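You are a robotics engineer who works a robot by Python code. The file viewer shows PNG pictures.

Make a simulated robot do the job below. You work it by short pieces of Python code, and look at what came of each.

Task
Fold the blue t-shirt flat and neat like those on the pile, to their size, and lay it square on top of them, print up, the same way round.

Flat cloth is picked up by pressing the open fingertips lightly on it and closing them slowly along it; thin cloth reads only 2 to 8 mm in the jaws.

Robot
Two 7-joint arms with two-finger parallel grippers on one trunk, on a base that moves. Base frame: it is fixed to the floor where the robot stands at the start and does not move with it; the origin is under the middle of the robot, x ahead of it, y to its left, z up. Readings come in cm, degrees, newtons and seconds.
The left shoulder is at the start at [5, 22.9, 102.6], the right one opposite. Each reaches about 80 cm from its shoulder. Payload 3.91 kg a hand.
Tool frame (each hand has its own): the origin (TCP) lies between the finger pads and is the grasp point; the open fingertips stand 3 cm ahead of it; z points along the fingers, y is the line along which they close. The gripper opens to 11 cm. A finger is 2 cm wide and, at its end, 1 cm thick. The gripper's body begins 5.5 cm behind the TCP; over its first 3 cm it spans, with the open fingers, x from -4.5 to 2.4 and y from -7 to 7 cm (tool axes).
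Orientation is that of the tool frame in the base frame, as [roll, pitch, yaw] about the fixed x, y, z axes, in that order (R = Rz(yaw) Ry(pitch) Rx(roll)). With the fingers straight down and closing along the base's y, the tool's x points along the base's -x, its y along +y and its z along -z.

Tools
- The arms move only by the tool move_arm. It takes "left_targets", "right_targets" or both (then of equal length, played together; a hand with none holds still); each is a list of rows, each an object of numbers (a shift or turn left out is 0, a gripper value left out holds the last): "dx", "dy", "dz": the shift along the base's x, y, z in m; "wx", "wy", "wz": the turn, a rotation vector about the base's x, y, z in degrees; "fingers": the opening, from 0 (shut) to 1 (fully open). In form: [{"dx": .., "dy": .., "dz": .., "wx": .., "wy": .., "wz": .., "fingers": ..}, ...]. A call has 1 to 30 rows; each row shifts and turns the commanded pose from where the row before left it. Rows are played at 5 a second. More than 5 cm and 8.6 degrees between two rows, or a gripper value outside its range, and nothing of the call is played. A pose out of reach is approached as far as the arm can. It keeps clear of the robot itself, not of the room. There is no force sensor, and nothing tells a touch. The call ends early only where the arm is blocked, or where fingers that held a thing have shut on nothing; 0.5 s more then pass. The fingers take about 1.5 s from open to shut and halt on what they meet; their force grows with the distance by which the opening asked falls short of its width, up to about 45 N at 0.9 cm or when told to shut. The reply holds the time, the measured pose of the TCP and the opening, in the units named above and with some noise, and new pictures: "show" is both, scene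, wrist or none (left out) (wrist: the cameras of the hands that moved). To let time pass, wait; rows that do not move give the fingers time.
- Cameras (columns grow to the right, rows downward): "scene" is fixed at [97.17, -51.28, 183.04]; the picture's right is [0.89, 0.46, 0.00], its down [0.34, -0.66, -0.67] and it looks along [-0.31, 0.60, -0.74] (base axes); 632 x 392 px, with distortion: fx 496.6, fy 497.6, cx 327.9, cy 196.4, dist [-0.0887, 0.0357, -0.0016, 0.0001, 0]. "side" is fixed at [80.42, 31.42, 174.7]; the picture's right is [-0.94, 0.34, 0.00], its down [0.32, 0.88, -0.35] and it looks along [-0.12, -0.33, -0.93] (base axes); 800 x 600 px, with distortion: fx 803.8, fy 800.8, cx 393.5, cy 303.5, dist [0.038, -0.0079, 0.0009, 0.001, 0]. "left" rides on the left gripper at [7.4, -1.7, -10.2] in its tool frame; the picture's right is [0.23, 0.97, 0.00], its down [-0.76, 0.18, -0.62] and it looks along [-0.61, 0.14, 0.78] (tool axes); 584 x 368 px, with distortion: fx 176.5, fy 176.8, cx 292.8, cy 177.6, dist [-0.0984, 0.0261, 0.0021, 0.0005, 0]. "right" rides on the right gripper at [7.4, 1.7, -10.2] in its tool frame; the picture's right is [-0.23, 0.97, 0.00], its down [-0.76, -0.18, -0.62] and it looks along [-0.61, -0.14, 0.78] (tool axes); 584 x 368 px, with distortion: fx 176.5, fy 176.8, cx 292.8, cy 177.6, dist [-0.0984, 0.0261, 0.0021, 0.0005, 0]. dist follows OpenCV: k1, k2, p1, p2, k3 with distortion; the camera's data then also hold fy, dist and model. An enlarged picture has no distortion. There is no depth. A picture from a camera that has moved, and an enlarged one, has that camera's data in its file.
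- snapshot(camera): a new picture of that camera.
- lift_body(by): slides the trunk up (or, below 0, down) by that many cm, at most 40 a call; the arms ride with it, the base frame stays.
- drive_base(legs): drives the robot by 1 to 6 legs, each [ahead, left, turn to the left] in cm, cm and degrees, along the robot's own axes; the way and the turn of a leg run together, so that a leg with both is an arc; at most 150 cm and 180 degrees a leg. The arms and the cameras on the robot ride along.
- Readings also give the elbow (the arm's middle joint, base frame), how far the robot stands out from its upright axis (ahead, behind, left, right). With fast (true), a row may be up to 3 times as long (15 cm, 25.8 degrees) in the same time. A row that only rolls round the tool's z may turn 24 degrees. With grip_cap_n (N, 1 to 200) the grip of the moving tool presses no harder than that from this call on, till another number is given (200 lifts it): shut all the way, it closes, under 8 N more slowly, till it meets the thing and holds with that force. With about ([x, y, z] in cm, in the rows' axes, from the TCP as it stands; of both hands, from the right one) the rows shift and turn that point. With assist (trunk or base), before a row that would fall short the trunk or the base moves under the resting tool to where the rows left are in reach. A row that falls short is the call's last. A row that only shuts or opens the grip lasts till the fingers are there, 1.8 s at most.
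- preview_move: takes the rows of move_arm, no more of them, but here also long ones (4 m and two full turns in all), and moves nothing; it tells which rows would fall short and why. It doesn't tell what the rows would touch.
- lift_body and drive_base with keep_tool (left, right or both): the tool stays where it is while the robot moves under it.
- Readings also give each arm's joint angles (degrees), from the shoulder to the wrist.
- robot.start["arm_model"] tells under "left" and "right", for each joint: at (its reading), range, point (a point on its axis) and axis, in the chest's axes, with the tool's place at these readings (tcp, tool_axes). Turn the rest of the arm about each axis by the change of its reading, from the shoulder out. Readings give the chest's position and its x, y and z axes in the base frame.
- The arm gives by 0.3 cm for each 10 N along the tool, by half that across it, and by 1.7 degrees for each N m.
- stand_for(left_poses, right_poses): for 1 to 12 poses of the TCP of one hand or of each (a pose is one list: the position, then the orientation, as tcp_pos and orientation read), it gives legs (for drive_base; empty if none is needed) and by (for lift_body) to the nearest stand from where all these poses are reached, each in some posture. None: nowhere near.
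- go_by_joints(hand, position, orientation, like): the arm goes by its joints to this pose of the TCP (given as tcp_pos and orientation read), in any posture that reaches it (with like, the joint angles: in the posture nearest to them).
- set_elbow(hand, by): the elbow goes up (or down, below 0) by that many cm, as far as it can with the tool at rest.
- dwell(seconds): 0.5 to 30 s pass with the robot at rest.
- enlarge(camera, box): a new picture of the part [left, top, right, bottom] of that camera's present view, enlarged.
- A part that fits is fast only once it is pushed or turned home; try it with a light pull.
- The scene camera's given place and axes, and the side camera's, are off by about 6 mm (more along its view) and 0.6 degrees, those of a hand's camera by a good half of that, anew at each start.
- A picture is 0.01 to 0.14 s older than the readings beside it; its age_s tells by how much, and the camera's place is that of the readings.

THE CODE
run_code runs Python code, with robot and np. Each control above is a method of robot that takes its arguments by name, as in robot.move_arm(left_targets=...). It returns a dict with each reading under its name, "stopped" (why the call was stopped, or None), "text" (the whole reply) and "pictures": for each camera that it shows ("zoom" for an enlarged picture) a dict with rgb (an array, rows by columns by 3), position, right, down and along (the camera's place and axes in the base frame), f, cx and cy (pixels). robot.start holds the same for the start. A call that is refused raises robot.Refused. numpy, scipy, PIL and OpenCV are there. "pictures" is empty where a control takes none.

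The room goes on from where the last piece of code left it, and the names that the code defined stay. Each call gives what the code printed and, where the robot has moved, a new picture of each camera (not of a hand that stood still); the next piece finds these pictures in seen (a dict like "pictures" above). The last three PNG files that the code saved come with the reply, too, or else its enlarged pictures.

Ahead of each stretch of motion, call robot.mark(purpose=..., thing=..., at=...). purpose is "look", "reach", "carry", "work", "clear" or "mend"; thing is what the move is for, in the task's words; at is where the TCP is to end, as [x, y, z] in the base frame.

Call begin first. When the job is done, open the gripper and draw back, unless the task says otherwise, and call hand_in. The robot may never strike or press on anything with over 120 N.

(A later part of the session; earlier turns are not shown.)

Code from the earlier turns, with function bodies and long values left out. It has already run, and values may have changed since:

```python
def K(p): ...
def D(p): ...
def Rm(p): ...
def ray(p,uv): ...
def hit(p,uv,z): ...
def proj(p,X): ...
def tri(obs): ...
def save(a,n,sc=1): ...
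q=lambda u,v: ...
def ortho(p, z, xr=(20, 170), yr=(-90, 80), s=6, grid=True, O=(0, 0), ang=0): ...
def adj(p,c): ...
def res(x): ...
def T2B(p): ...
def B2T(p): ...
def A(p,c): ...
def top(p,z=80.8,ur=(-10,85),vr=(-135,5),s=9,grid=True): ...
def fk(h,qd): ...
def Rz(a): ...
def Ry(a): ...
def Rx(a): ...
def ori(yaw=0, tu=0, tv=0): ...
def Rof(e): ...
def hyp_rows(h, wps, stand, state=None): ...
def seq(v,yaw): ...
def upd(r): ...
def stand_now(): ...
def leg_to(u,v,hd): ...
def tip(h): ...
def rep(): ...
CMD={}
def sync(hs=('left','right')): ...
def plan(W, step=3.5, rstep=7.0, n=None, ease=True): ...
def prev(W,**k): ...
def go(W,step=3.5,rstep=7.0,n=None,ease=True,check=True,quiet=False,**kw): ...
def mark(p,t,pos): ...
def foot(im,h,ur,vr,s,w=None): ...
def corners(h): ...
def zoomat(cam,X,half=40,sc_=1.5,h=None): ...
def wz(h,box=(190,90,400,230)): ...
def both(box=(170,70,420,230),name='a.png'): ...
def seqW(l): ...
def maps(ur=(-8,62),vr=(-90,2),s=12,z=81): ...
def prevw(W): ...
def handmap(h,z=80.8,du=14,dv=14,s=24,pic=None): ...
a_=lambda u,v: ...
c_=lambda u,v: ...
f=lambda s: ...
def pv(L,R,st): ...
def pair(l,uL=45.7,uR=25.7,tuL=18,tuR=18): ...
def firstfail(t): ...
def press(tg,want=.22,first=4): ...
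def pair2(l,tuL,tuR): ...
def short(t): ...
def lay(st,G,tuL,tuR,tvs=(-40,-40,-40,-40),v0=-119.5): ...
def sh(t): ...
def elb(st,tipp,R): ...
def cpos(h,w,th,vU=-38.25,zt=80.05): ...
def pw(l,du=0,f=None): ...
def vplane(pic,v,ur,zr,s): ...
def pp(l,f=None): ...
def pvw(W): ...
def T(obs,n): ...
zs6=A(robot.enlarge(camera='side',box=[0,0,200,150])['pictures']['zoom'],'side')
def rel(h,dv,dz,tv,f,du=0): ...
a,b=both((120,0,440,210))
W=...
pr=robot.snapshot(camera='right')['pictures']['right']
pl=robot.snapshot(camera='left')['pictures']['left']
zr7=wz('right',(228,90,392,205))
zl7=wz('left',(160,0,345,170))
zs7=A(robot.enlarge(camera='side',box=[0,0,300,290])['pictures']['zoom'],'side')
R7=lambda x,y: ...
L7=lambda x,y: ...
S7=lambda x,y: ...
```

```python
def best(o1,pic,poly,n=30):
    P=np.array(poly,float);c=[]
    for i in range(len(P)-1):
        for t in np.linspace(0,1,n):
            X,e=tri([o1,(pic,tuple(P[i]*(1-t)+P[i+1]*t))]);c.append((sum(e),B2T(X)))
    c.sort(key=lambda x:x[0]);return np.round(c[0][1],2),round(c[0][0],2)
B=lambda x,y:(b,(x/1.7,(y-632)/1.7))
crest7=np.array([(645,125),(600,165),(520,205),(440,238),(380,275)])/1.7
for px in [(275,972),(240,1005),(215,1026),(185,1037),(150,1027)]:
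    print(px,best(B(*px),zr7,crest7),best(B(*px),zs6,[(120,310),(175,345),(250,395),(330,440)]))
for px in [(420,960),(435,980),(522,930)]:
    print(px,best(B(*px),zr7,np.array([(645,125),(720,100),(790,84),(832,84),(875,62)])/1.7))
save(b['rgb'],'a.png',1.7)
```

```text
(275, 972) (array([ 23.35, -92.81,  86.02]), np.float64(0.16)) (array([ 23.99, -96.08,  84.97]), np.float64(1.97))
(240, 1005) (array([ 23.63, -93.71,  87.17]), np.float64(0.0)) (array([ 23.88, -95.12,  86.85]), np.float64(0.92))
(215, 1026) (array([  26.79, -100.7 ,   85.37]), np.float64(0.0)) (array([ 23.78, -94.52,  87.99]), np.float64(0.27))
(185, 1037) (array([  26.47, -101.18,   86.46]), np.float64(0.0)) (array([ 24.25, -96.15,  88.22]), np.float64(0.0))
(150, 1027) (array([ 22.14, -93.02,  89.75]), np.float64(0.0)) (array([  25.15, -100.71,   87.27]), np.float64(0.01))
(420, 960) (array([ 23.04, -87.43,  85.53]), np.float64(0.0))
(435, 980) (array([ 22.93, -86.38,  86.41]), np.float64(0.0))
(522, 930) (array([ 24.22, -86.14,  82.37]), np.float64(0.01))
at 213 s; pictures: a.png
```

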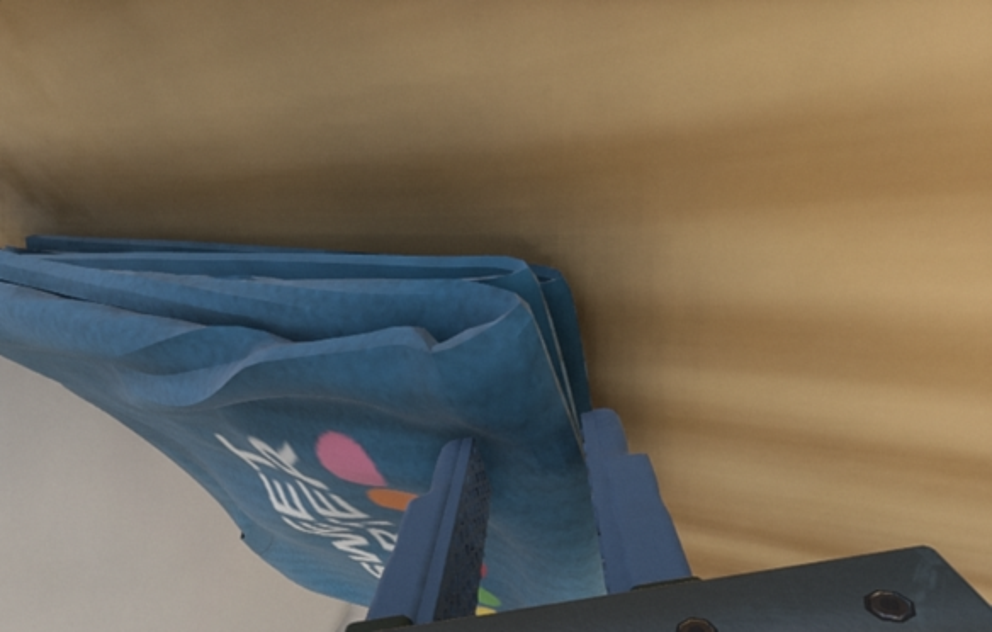

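```python
mark('work','blue t-shirt',[24.3,-97.2,85.3])
Rp=ori(8,10,-2)
W={'right':[([25,-97.4,96],Rp,.3),([26.0,-97.2,89.3],Rp,.3),([24.8,-97.2,86.9],Rp,.3),([24.2,-97.2,85.7],Rp,.3)]}
go(W,step=2.4)
z=wz('right',(150,40,420,210));save(z['rgb'],'a.png',1.7)
```

```text
t 215.9 stopped None stand [-20.1  -80.38 -20.4  122.43] [54.0, 30.0, 50.0, 35.0]
left tip [ 32.97 -80.07 111.97] z [-0.04 -0.31 -0.95] y [-0.    0.95 -0.31] grip 5.58 q [77.3, 43.0, -52.1, 94.4, 91.1, -103.6, 69.6] elbow [ 21.47 -50.05 118.39]
right tip [ 24.15 -97.35  85.78] z [ 0.18 -0.04 -0.98] y [-0.13  0.99 -0.06] grip 3.17 q [80.1, 13.8, -104.9, 87.9, -109.7, 69.1, -128.2] elbow [   2.85 -119.2   116.69]
right err [-0.05 -0.15  0.08]
at 216 s; pictures: scene, right, side, a.png
```

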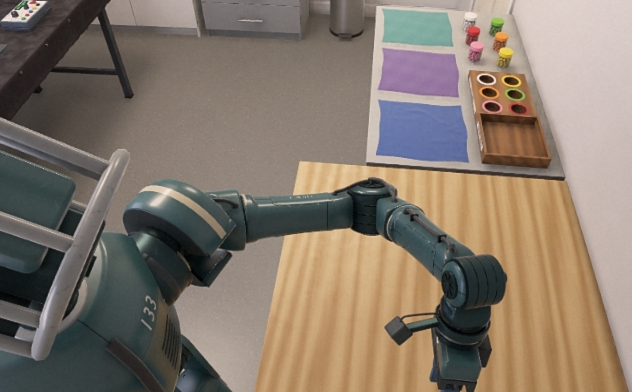

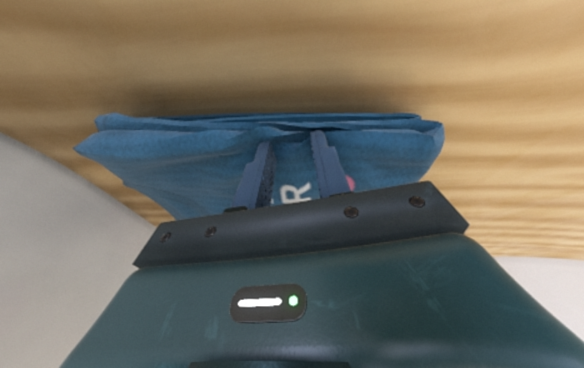

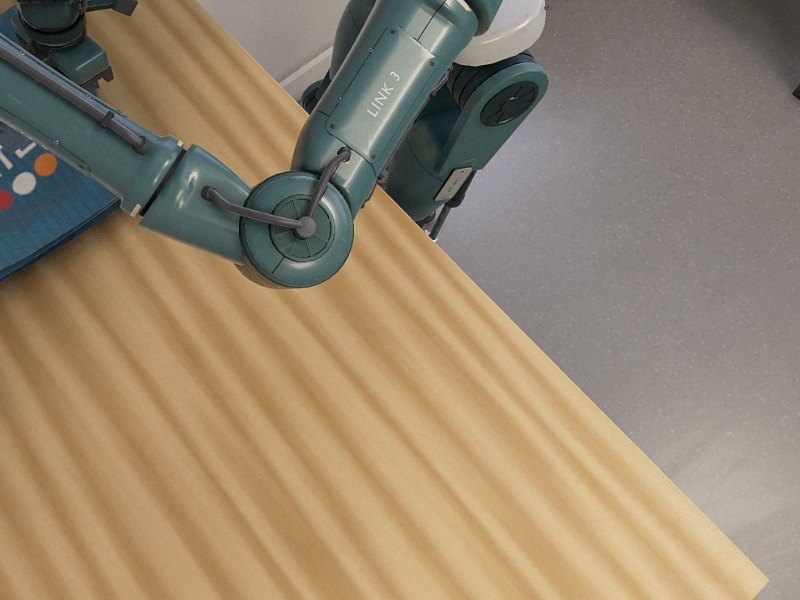

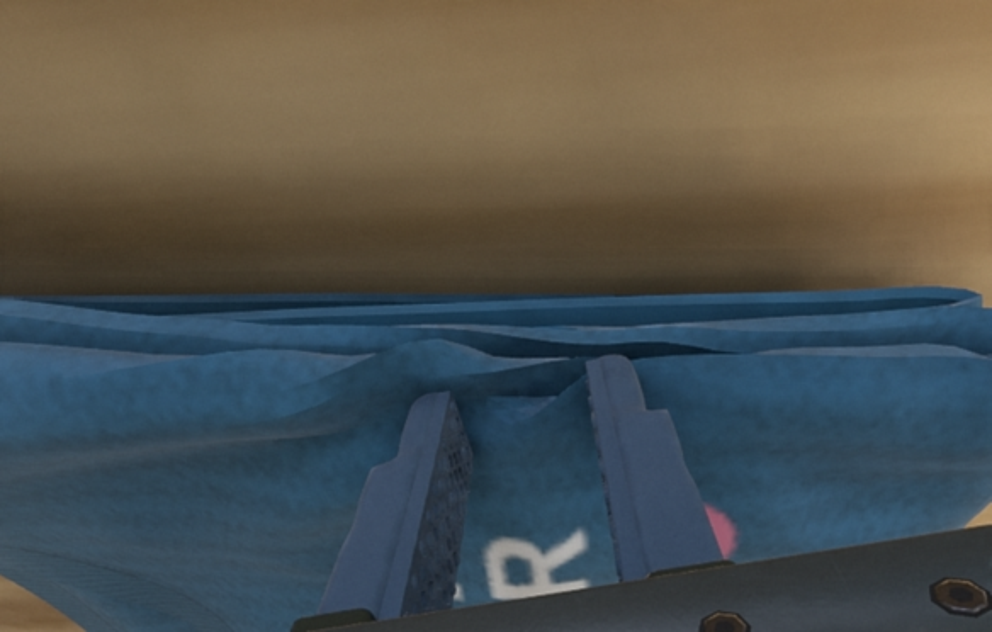

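```python
go({'right':[([23.8,-97.2,84.9],None)]},n=2,quiet=True)
e=tip('right')[0][2]-CMD['right'][0][2]
if e<.12:
    go({'right':[([23.7,-97.2,84.5],None)]},n=1,quiet=True)
rep()
z=wz('right',(150,40,420,210));save(z['rgb'],'a.png',1.7)
```

```text
right err [ 0.02 -0.07  0.11]
right err [ 0.07 -0.03  0.23]
t 217.3 stopped None stand [-20.14 -80.37 -20.4  122.44] [54.0, 30.0, 50.0, 35.0]
left tip [ 32.94 -80.06 112.  ] z [-0.03 -0.31 -0.95] y [-0.    0.95 -0.31] grip 5.58 q [77.3, 43.0, -52.1, 94.4, 91.1, -103.6, 69.6] elbow [ 21.47 -50.05 118.39]
right tip [ 23.77 -97.23  84.73] z [ 0.18 -0.04 -0.98] y [-0.13  0.99 -0.06] grip 3.17 q [79.1, 13.8, -105.6, 87.9, -111.0, 68.1, -127.4] elbow [   2.76 -119.12  116.12]
at 218 s; pictures: scene, right, side, a.png
```

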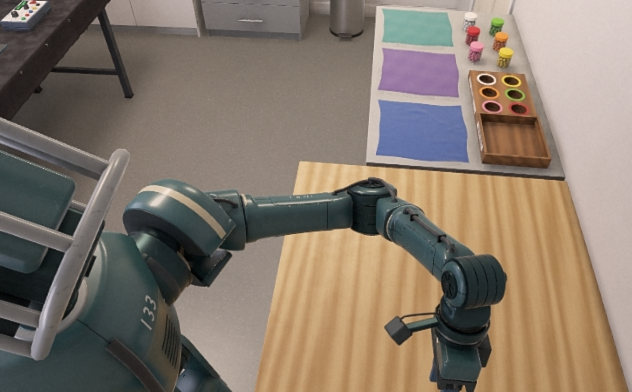

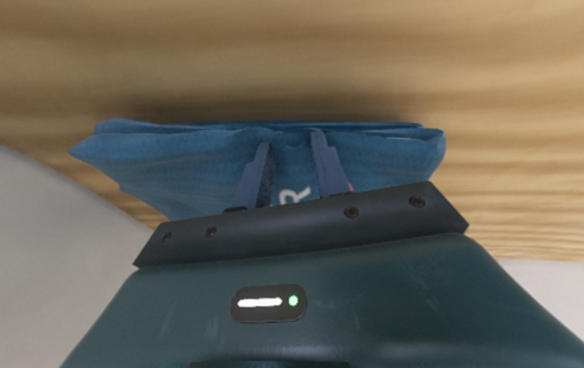

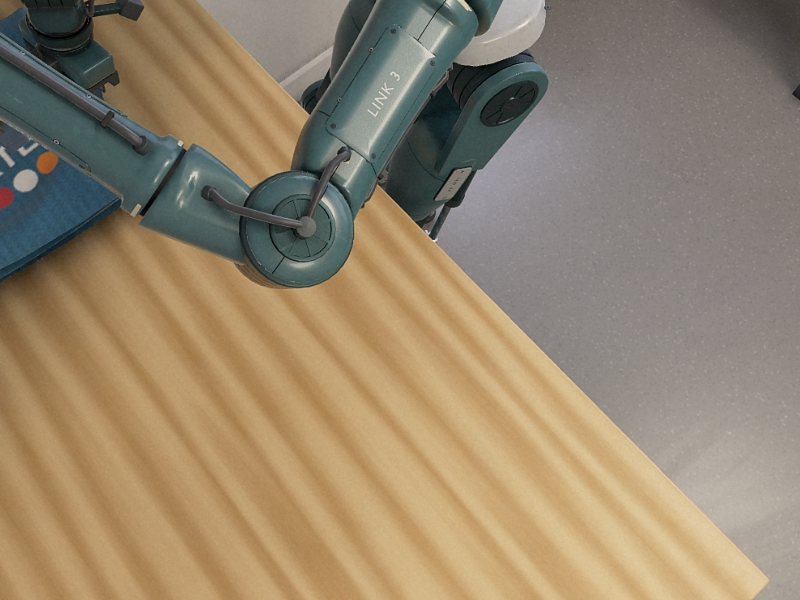

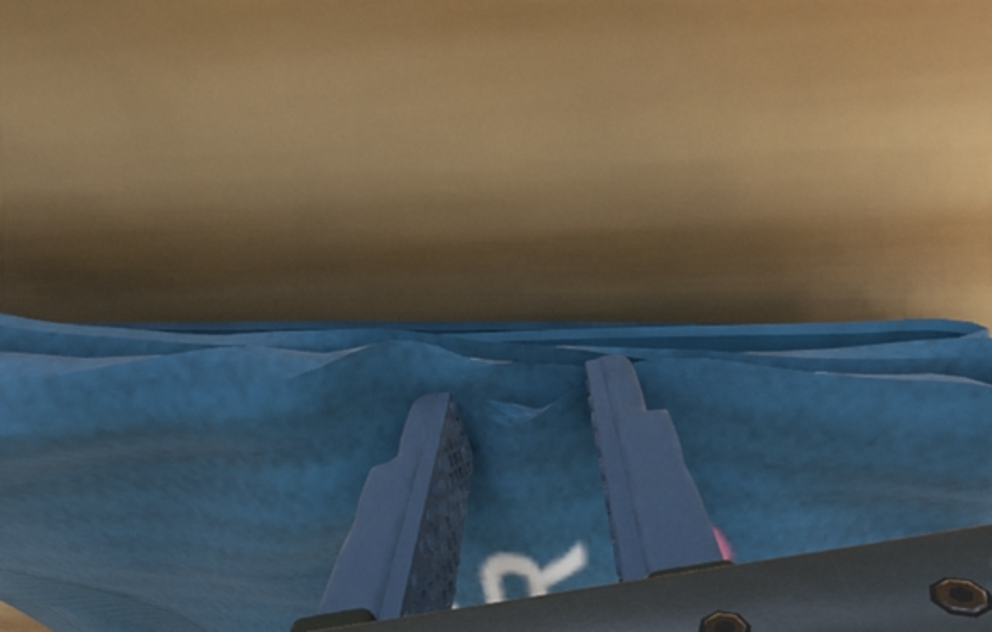

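```python
mark('clear','blue t-shirt',[15,-92,108])
go({'right':[([23.7,-97.2,87.5],None),([22.5,-96.5,92],ori(5,8,-3),.5)]},step=2.4)
z8=wz('right',(150,20,420,190));save(z8['rgb'],'a.png',1.7)
```

```text
t 219.3 stopped None stand [-20.11 -80.4  -20.4  122.43] [54.0, 30.0, 50.0, 35.0]
left tip [ 32.96 -80.08 111.99] z [-0.04 -0.31 -0.95] y [-0.    0.95 -0.31] grip 5.58 q [77.3, 43.0, -52.1, 94.4, 91.1, -103.6, 69.6] elbow [ 21.47 -50.05 118.39]
right tip [ 22.43 -96.59  92.  ] z [ 0.14 -0.05 -0.99] y [-0.09  0.99 -0.06] grip 5.54 q [86.1, 15.2, -101.0, 94.7, -103.6, 76.8, -123.3] elbow [   2.97 -119.99  120.  ]
right err [-0.07 -0.09  0.  ]
at 219 s; pictures: scene, right, side, a.png
```

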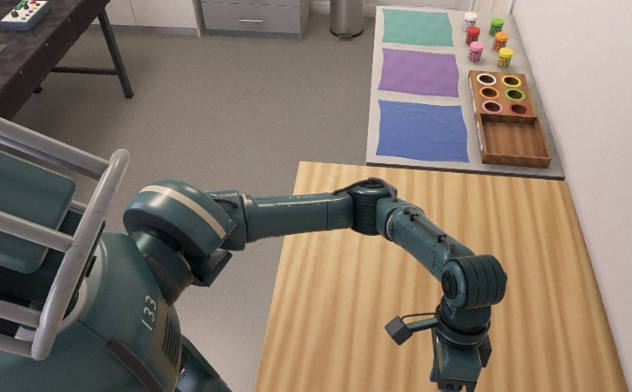

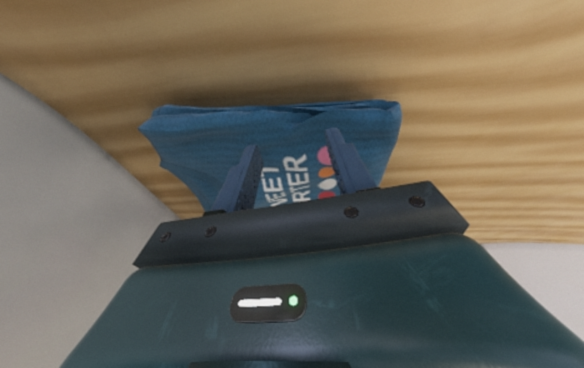

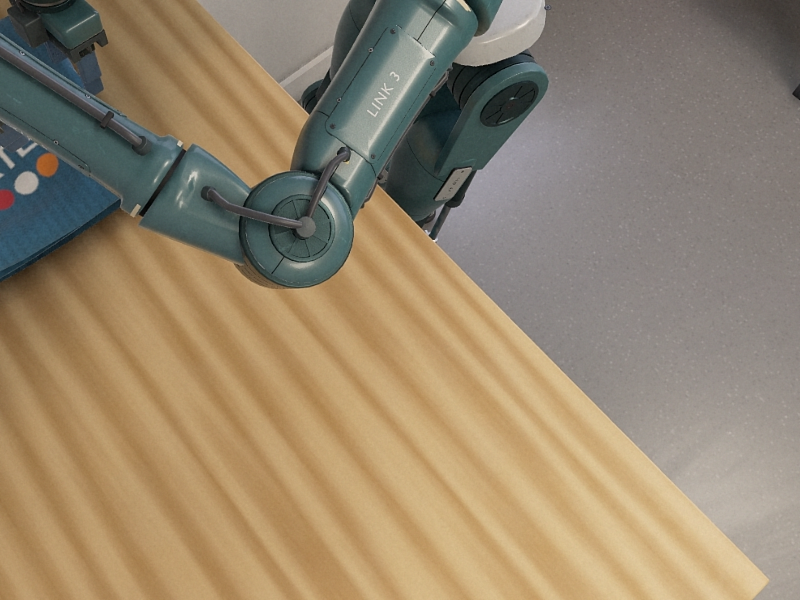

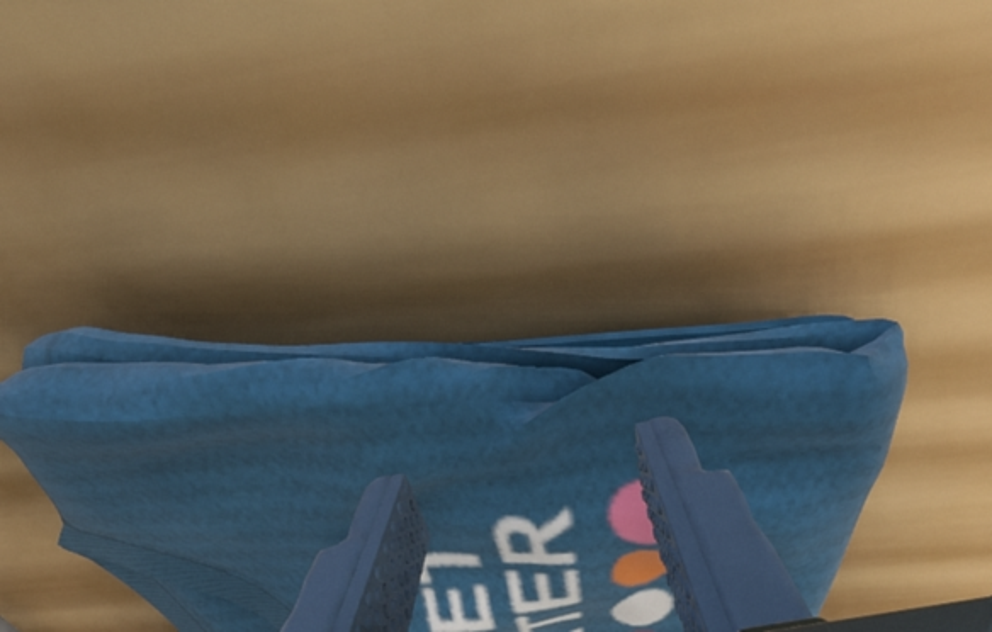

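```python
mark('clear','blue t-shirt',[14,-96,110])
W={'right':[([14,-97,110],ori(0,4,-8),1.0)],'left':[([30,-77,112],ori(0,0,-20),1.0)]}
print(pvw(W));go(W,step=3.2)
pr=wz('right',(215,75,405,205));pl=wz('left',(150,0,350,185))
save(np.hstack([top(pr,85.7,(13,58),(-126,-78),14),top(pl,85.7,(13,58),(-126,-78),14)]),'a.png')
save(np.vstack([pr['rgb'],pl['rgb']]),'b.png',1.6)
```

```text
OK
t 221.6 stopped None stand [-20.1  -80.38 -20.4  122.54] [50.0, 30.0, 54.0, 37.0]
left tip [ 29.95 -77.01 112.  ] z [-0.01 -0.34 -0.94] y [ 0.    0.94 -0.34] grip 11.02 q [73.1, 51.6, -48.3, 106.0, 94.1, -101.1, 72.5] elbow [ 19.33 -45.68 117.79]
right tip [ 13.92 -97.12 110.01] z [ 0.07 -0.14 -0.99] y [-0.    0.99 -0.14] grip 10.76 q [105.1, 19.9, -88.0, 110.5, -80.8, 97.7, -110.3] elbow [   0.59 -121.73  130.3 ]
right err [-0.08 -0.12  0.01]
left err [-0.05 -0.01  0.  ]
at 222 s; pictures: scene, right, left, side, a.png, b.png
```

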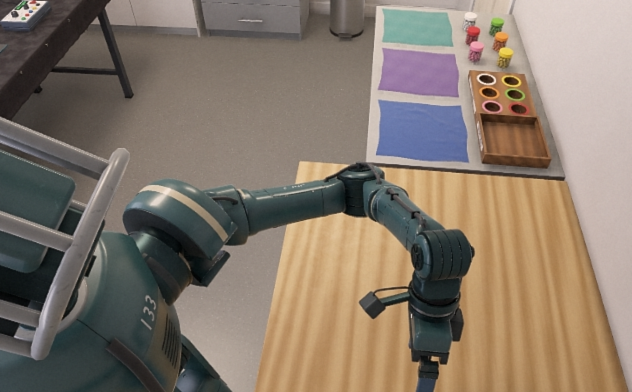

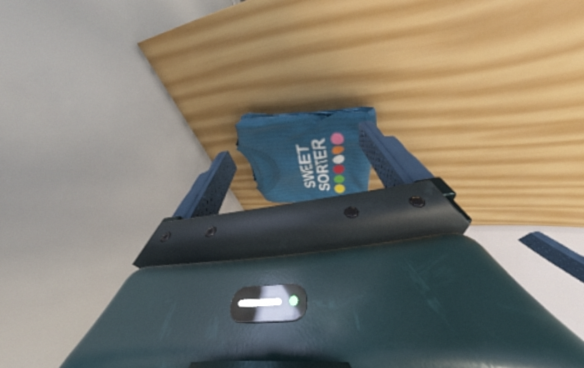

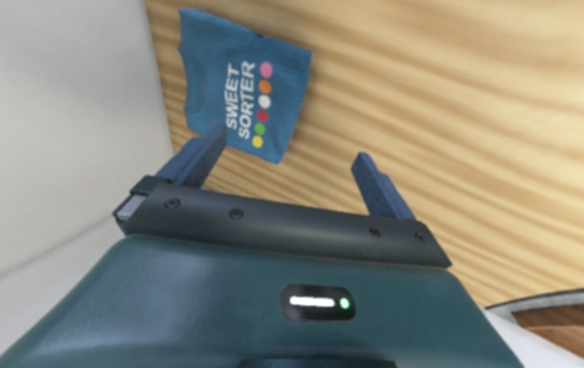

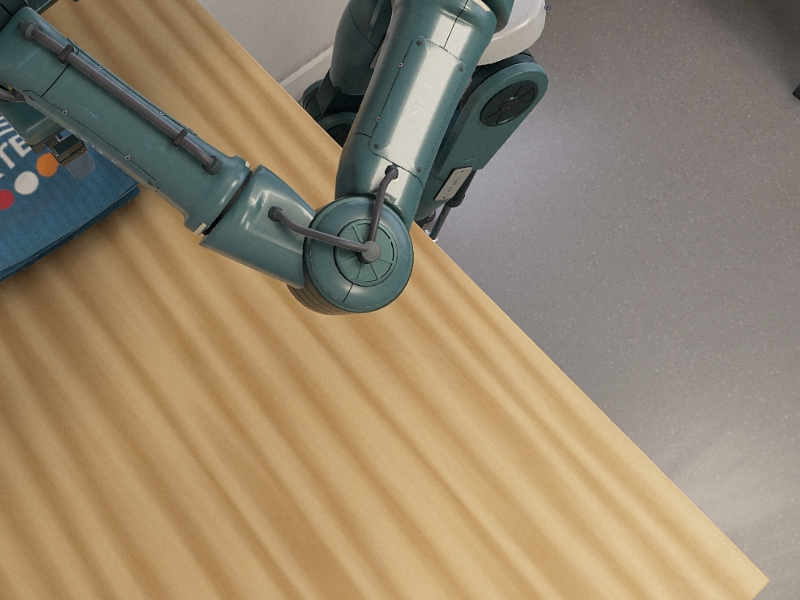

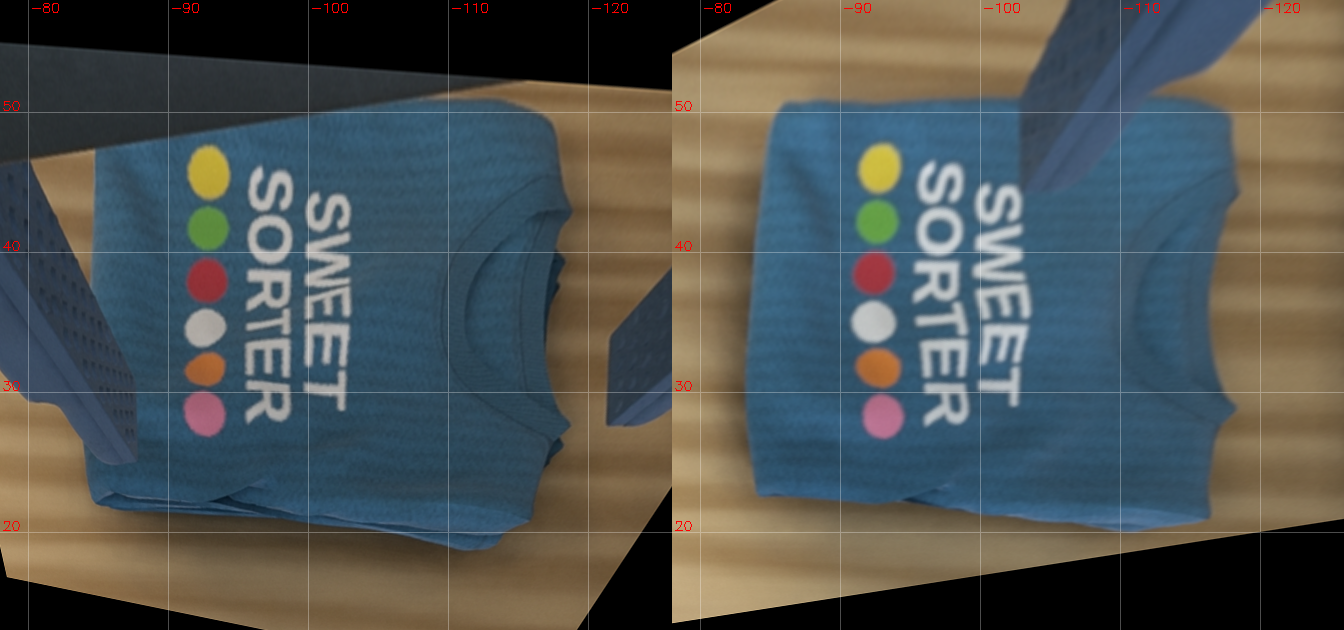

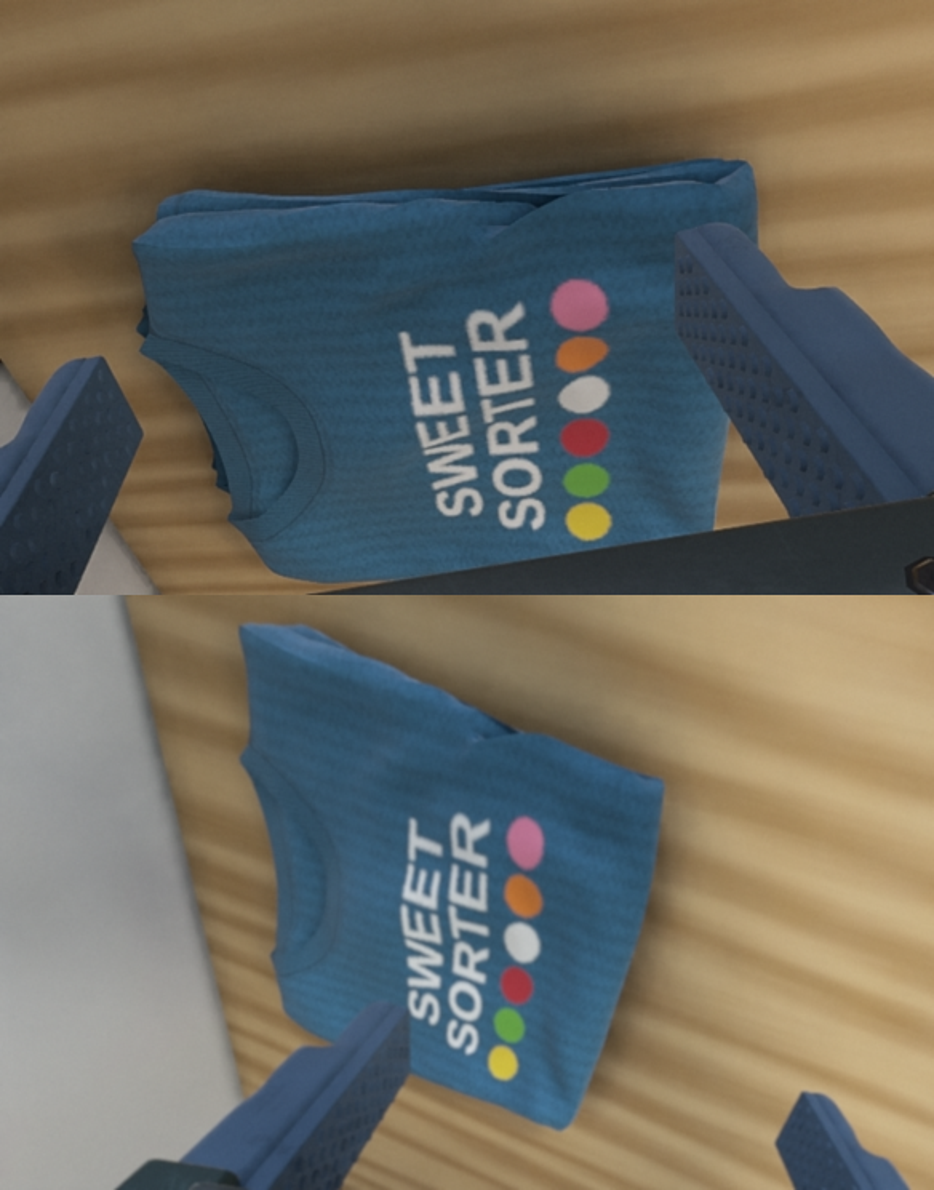

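Request:
hand_in()

```text
Handed in.
```

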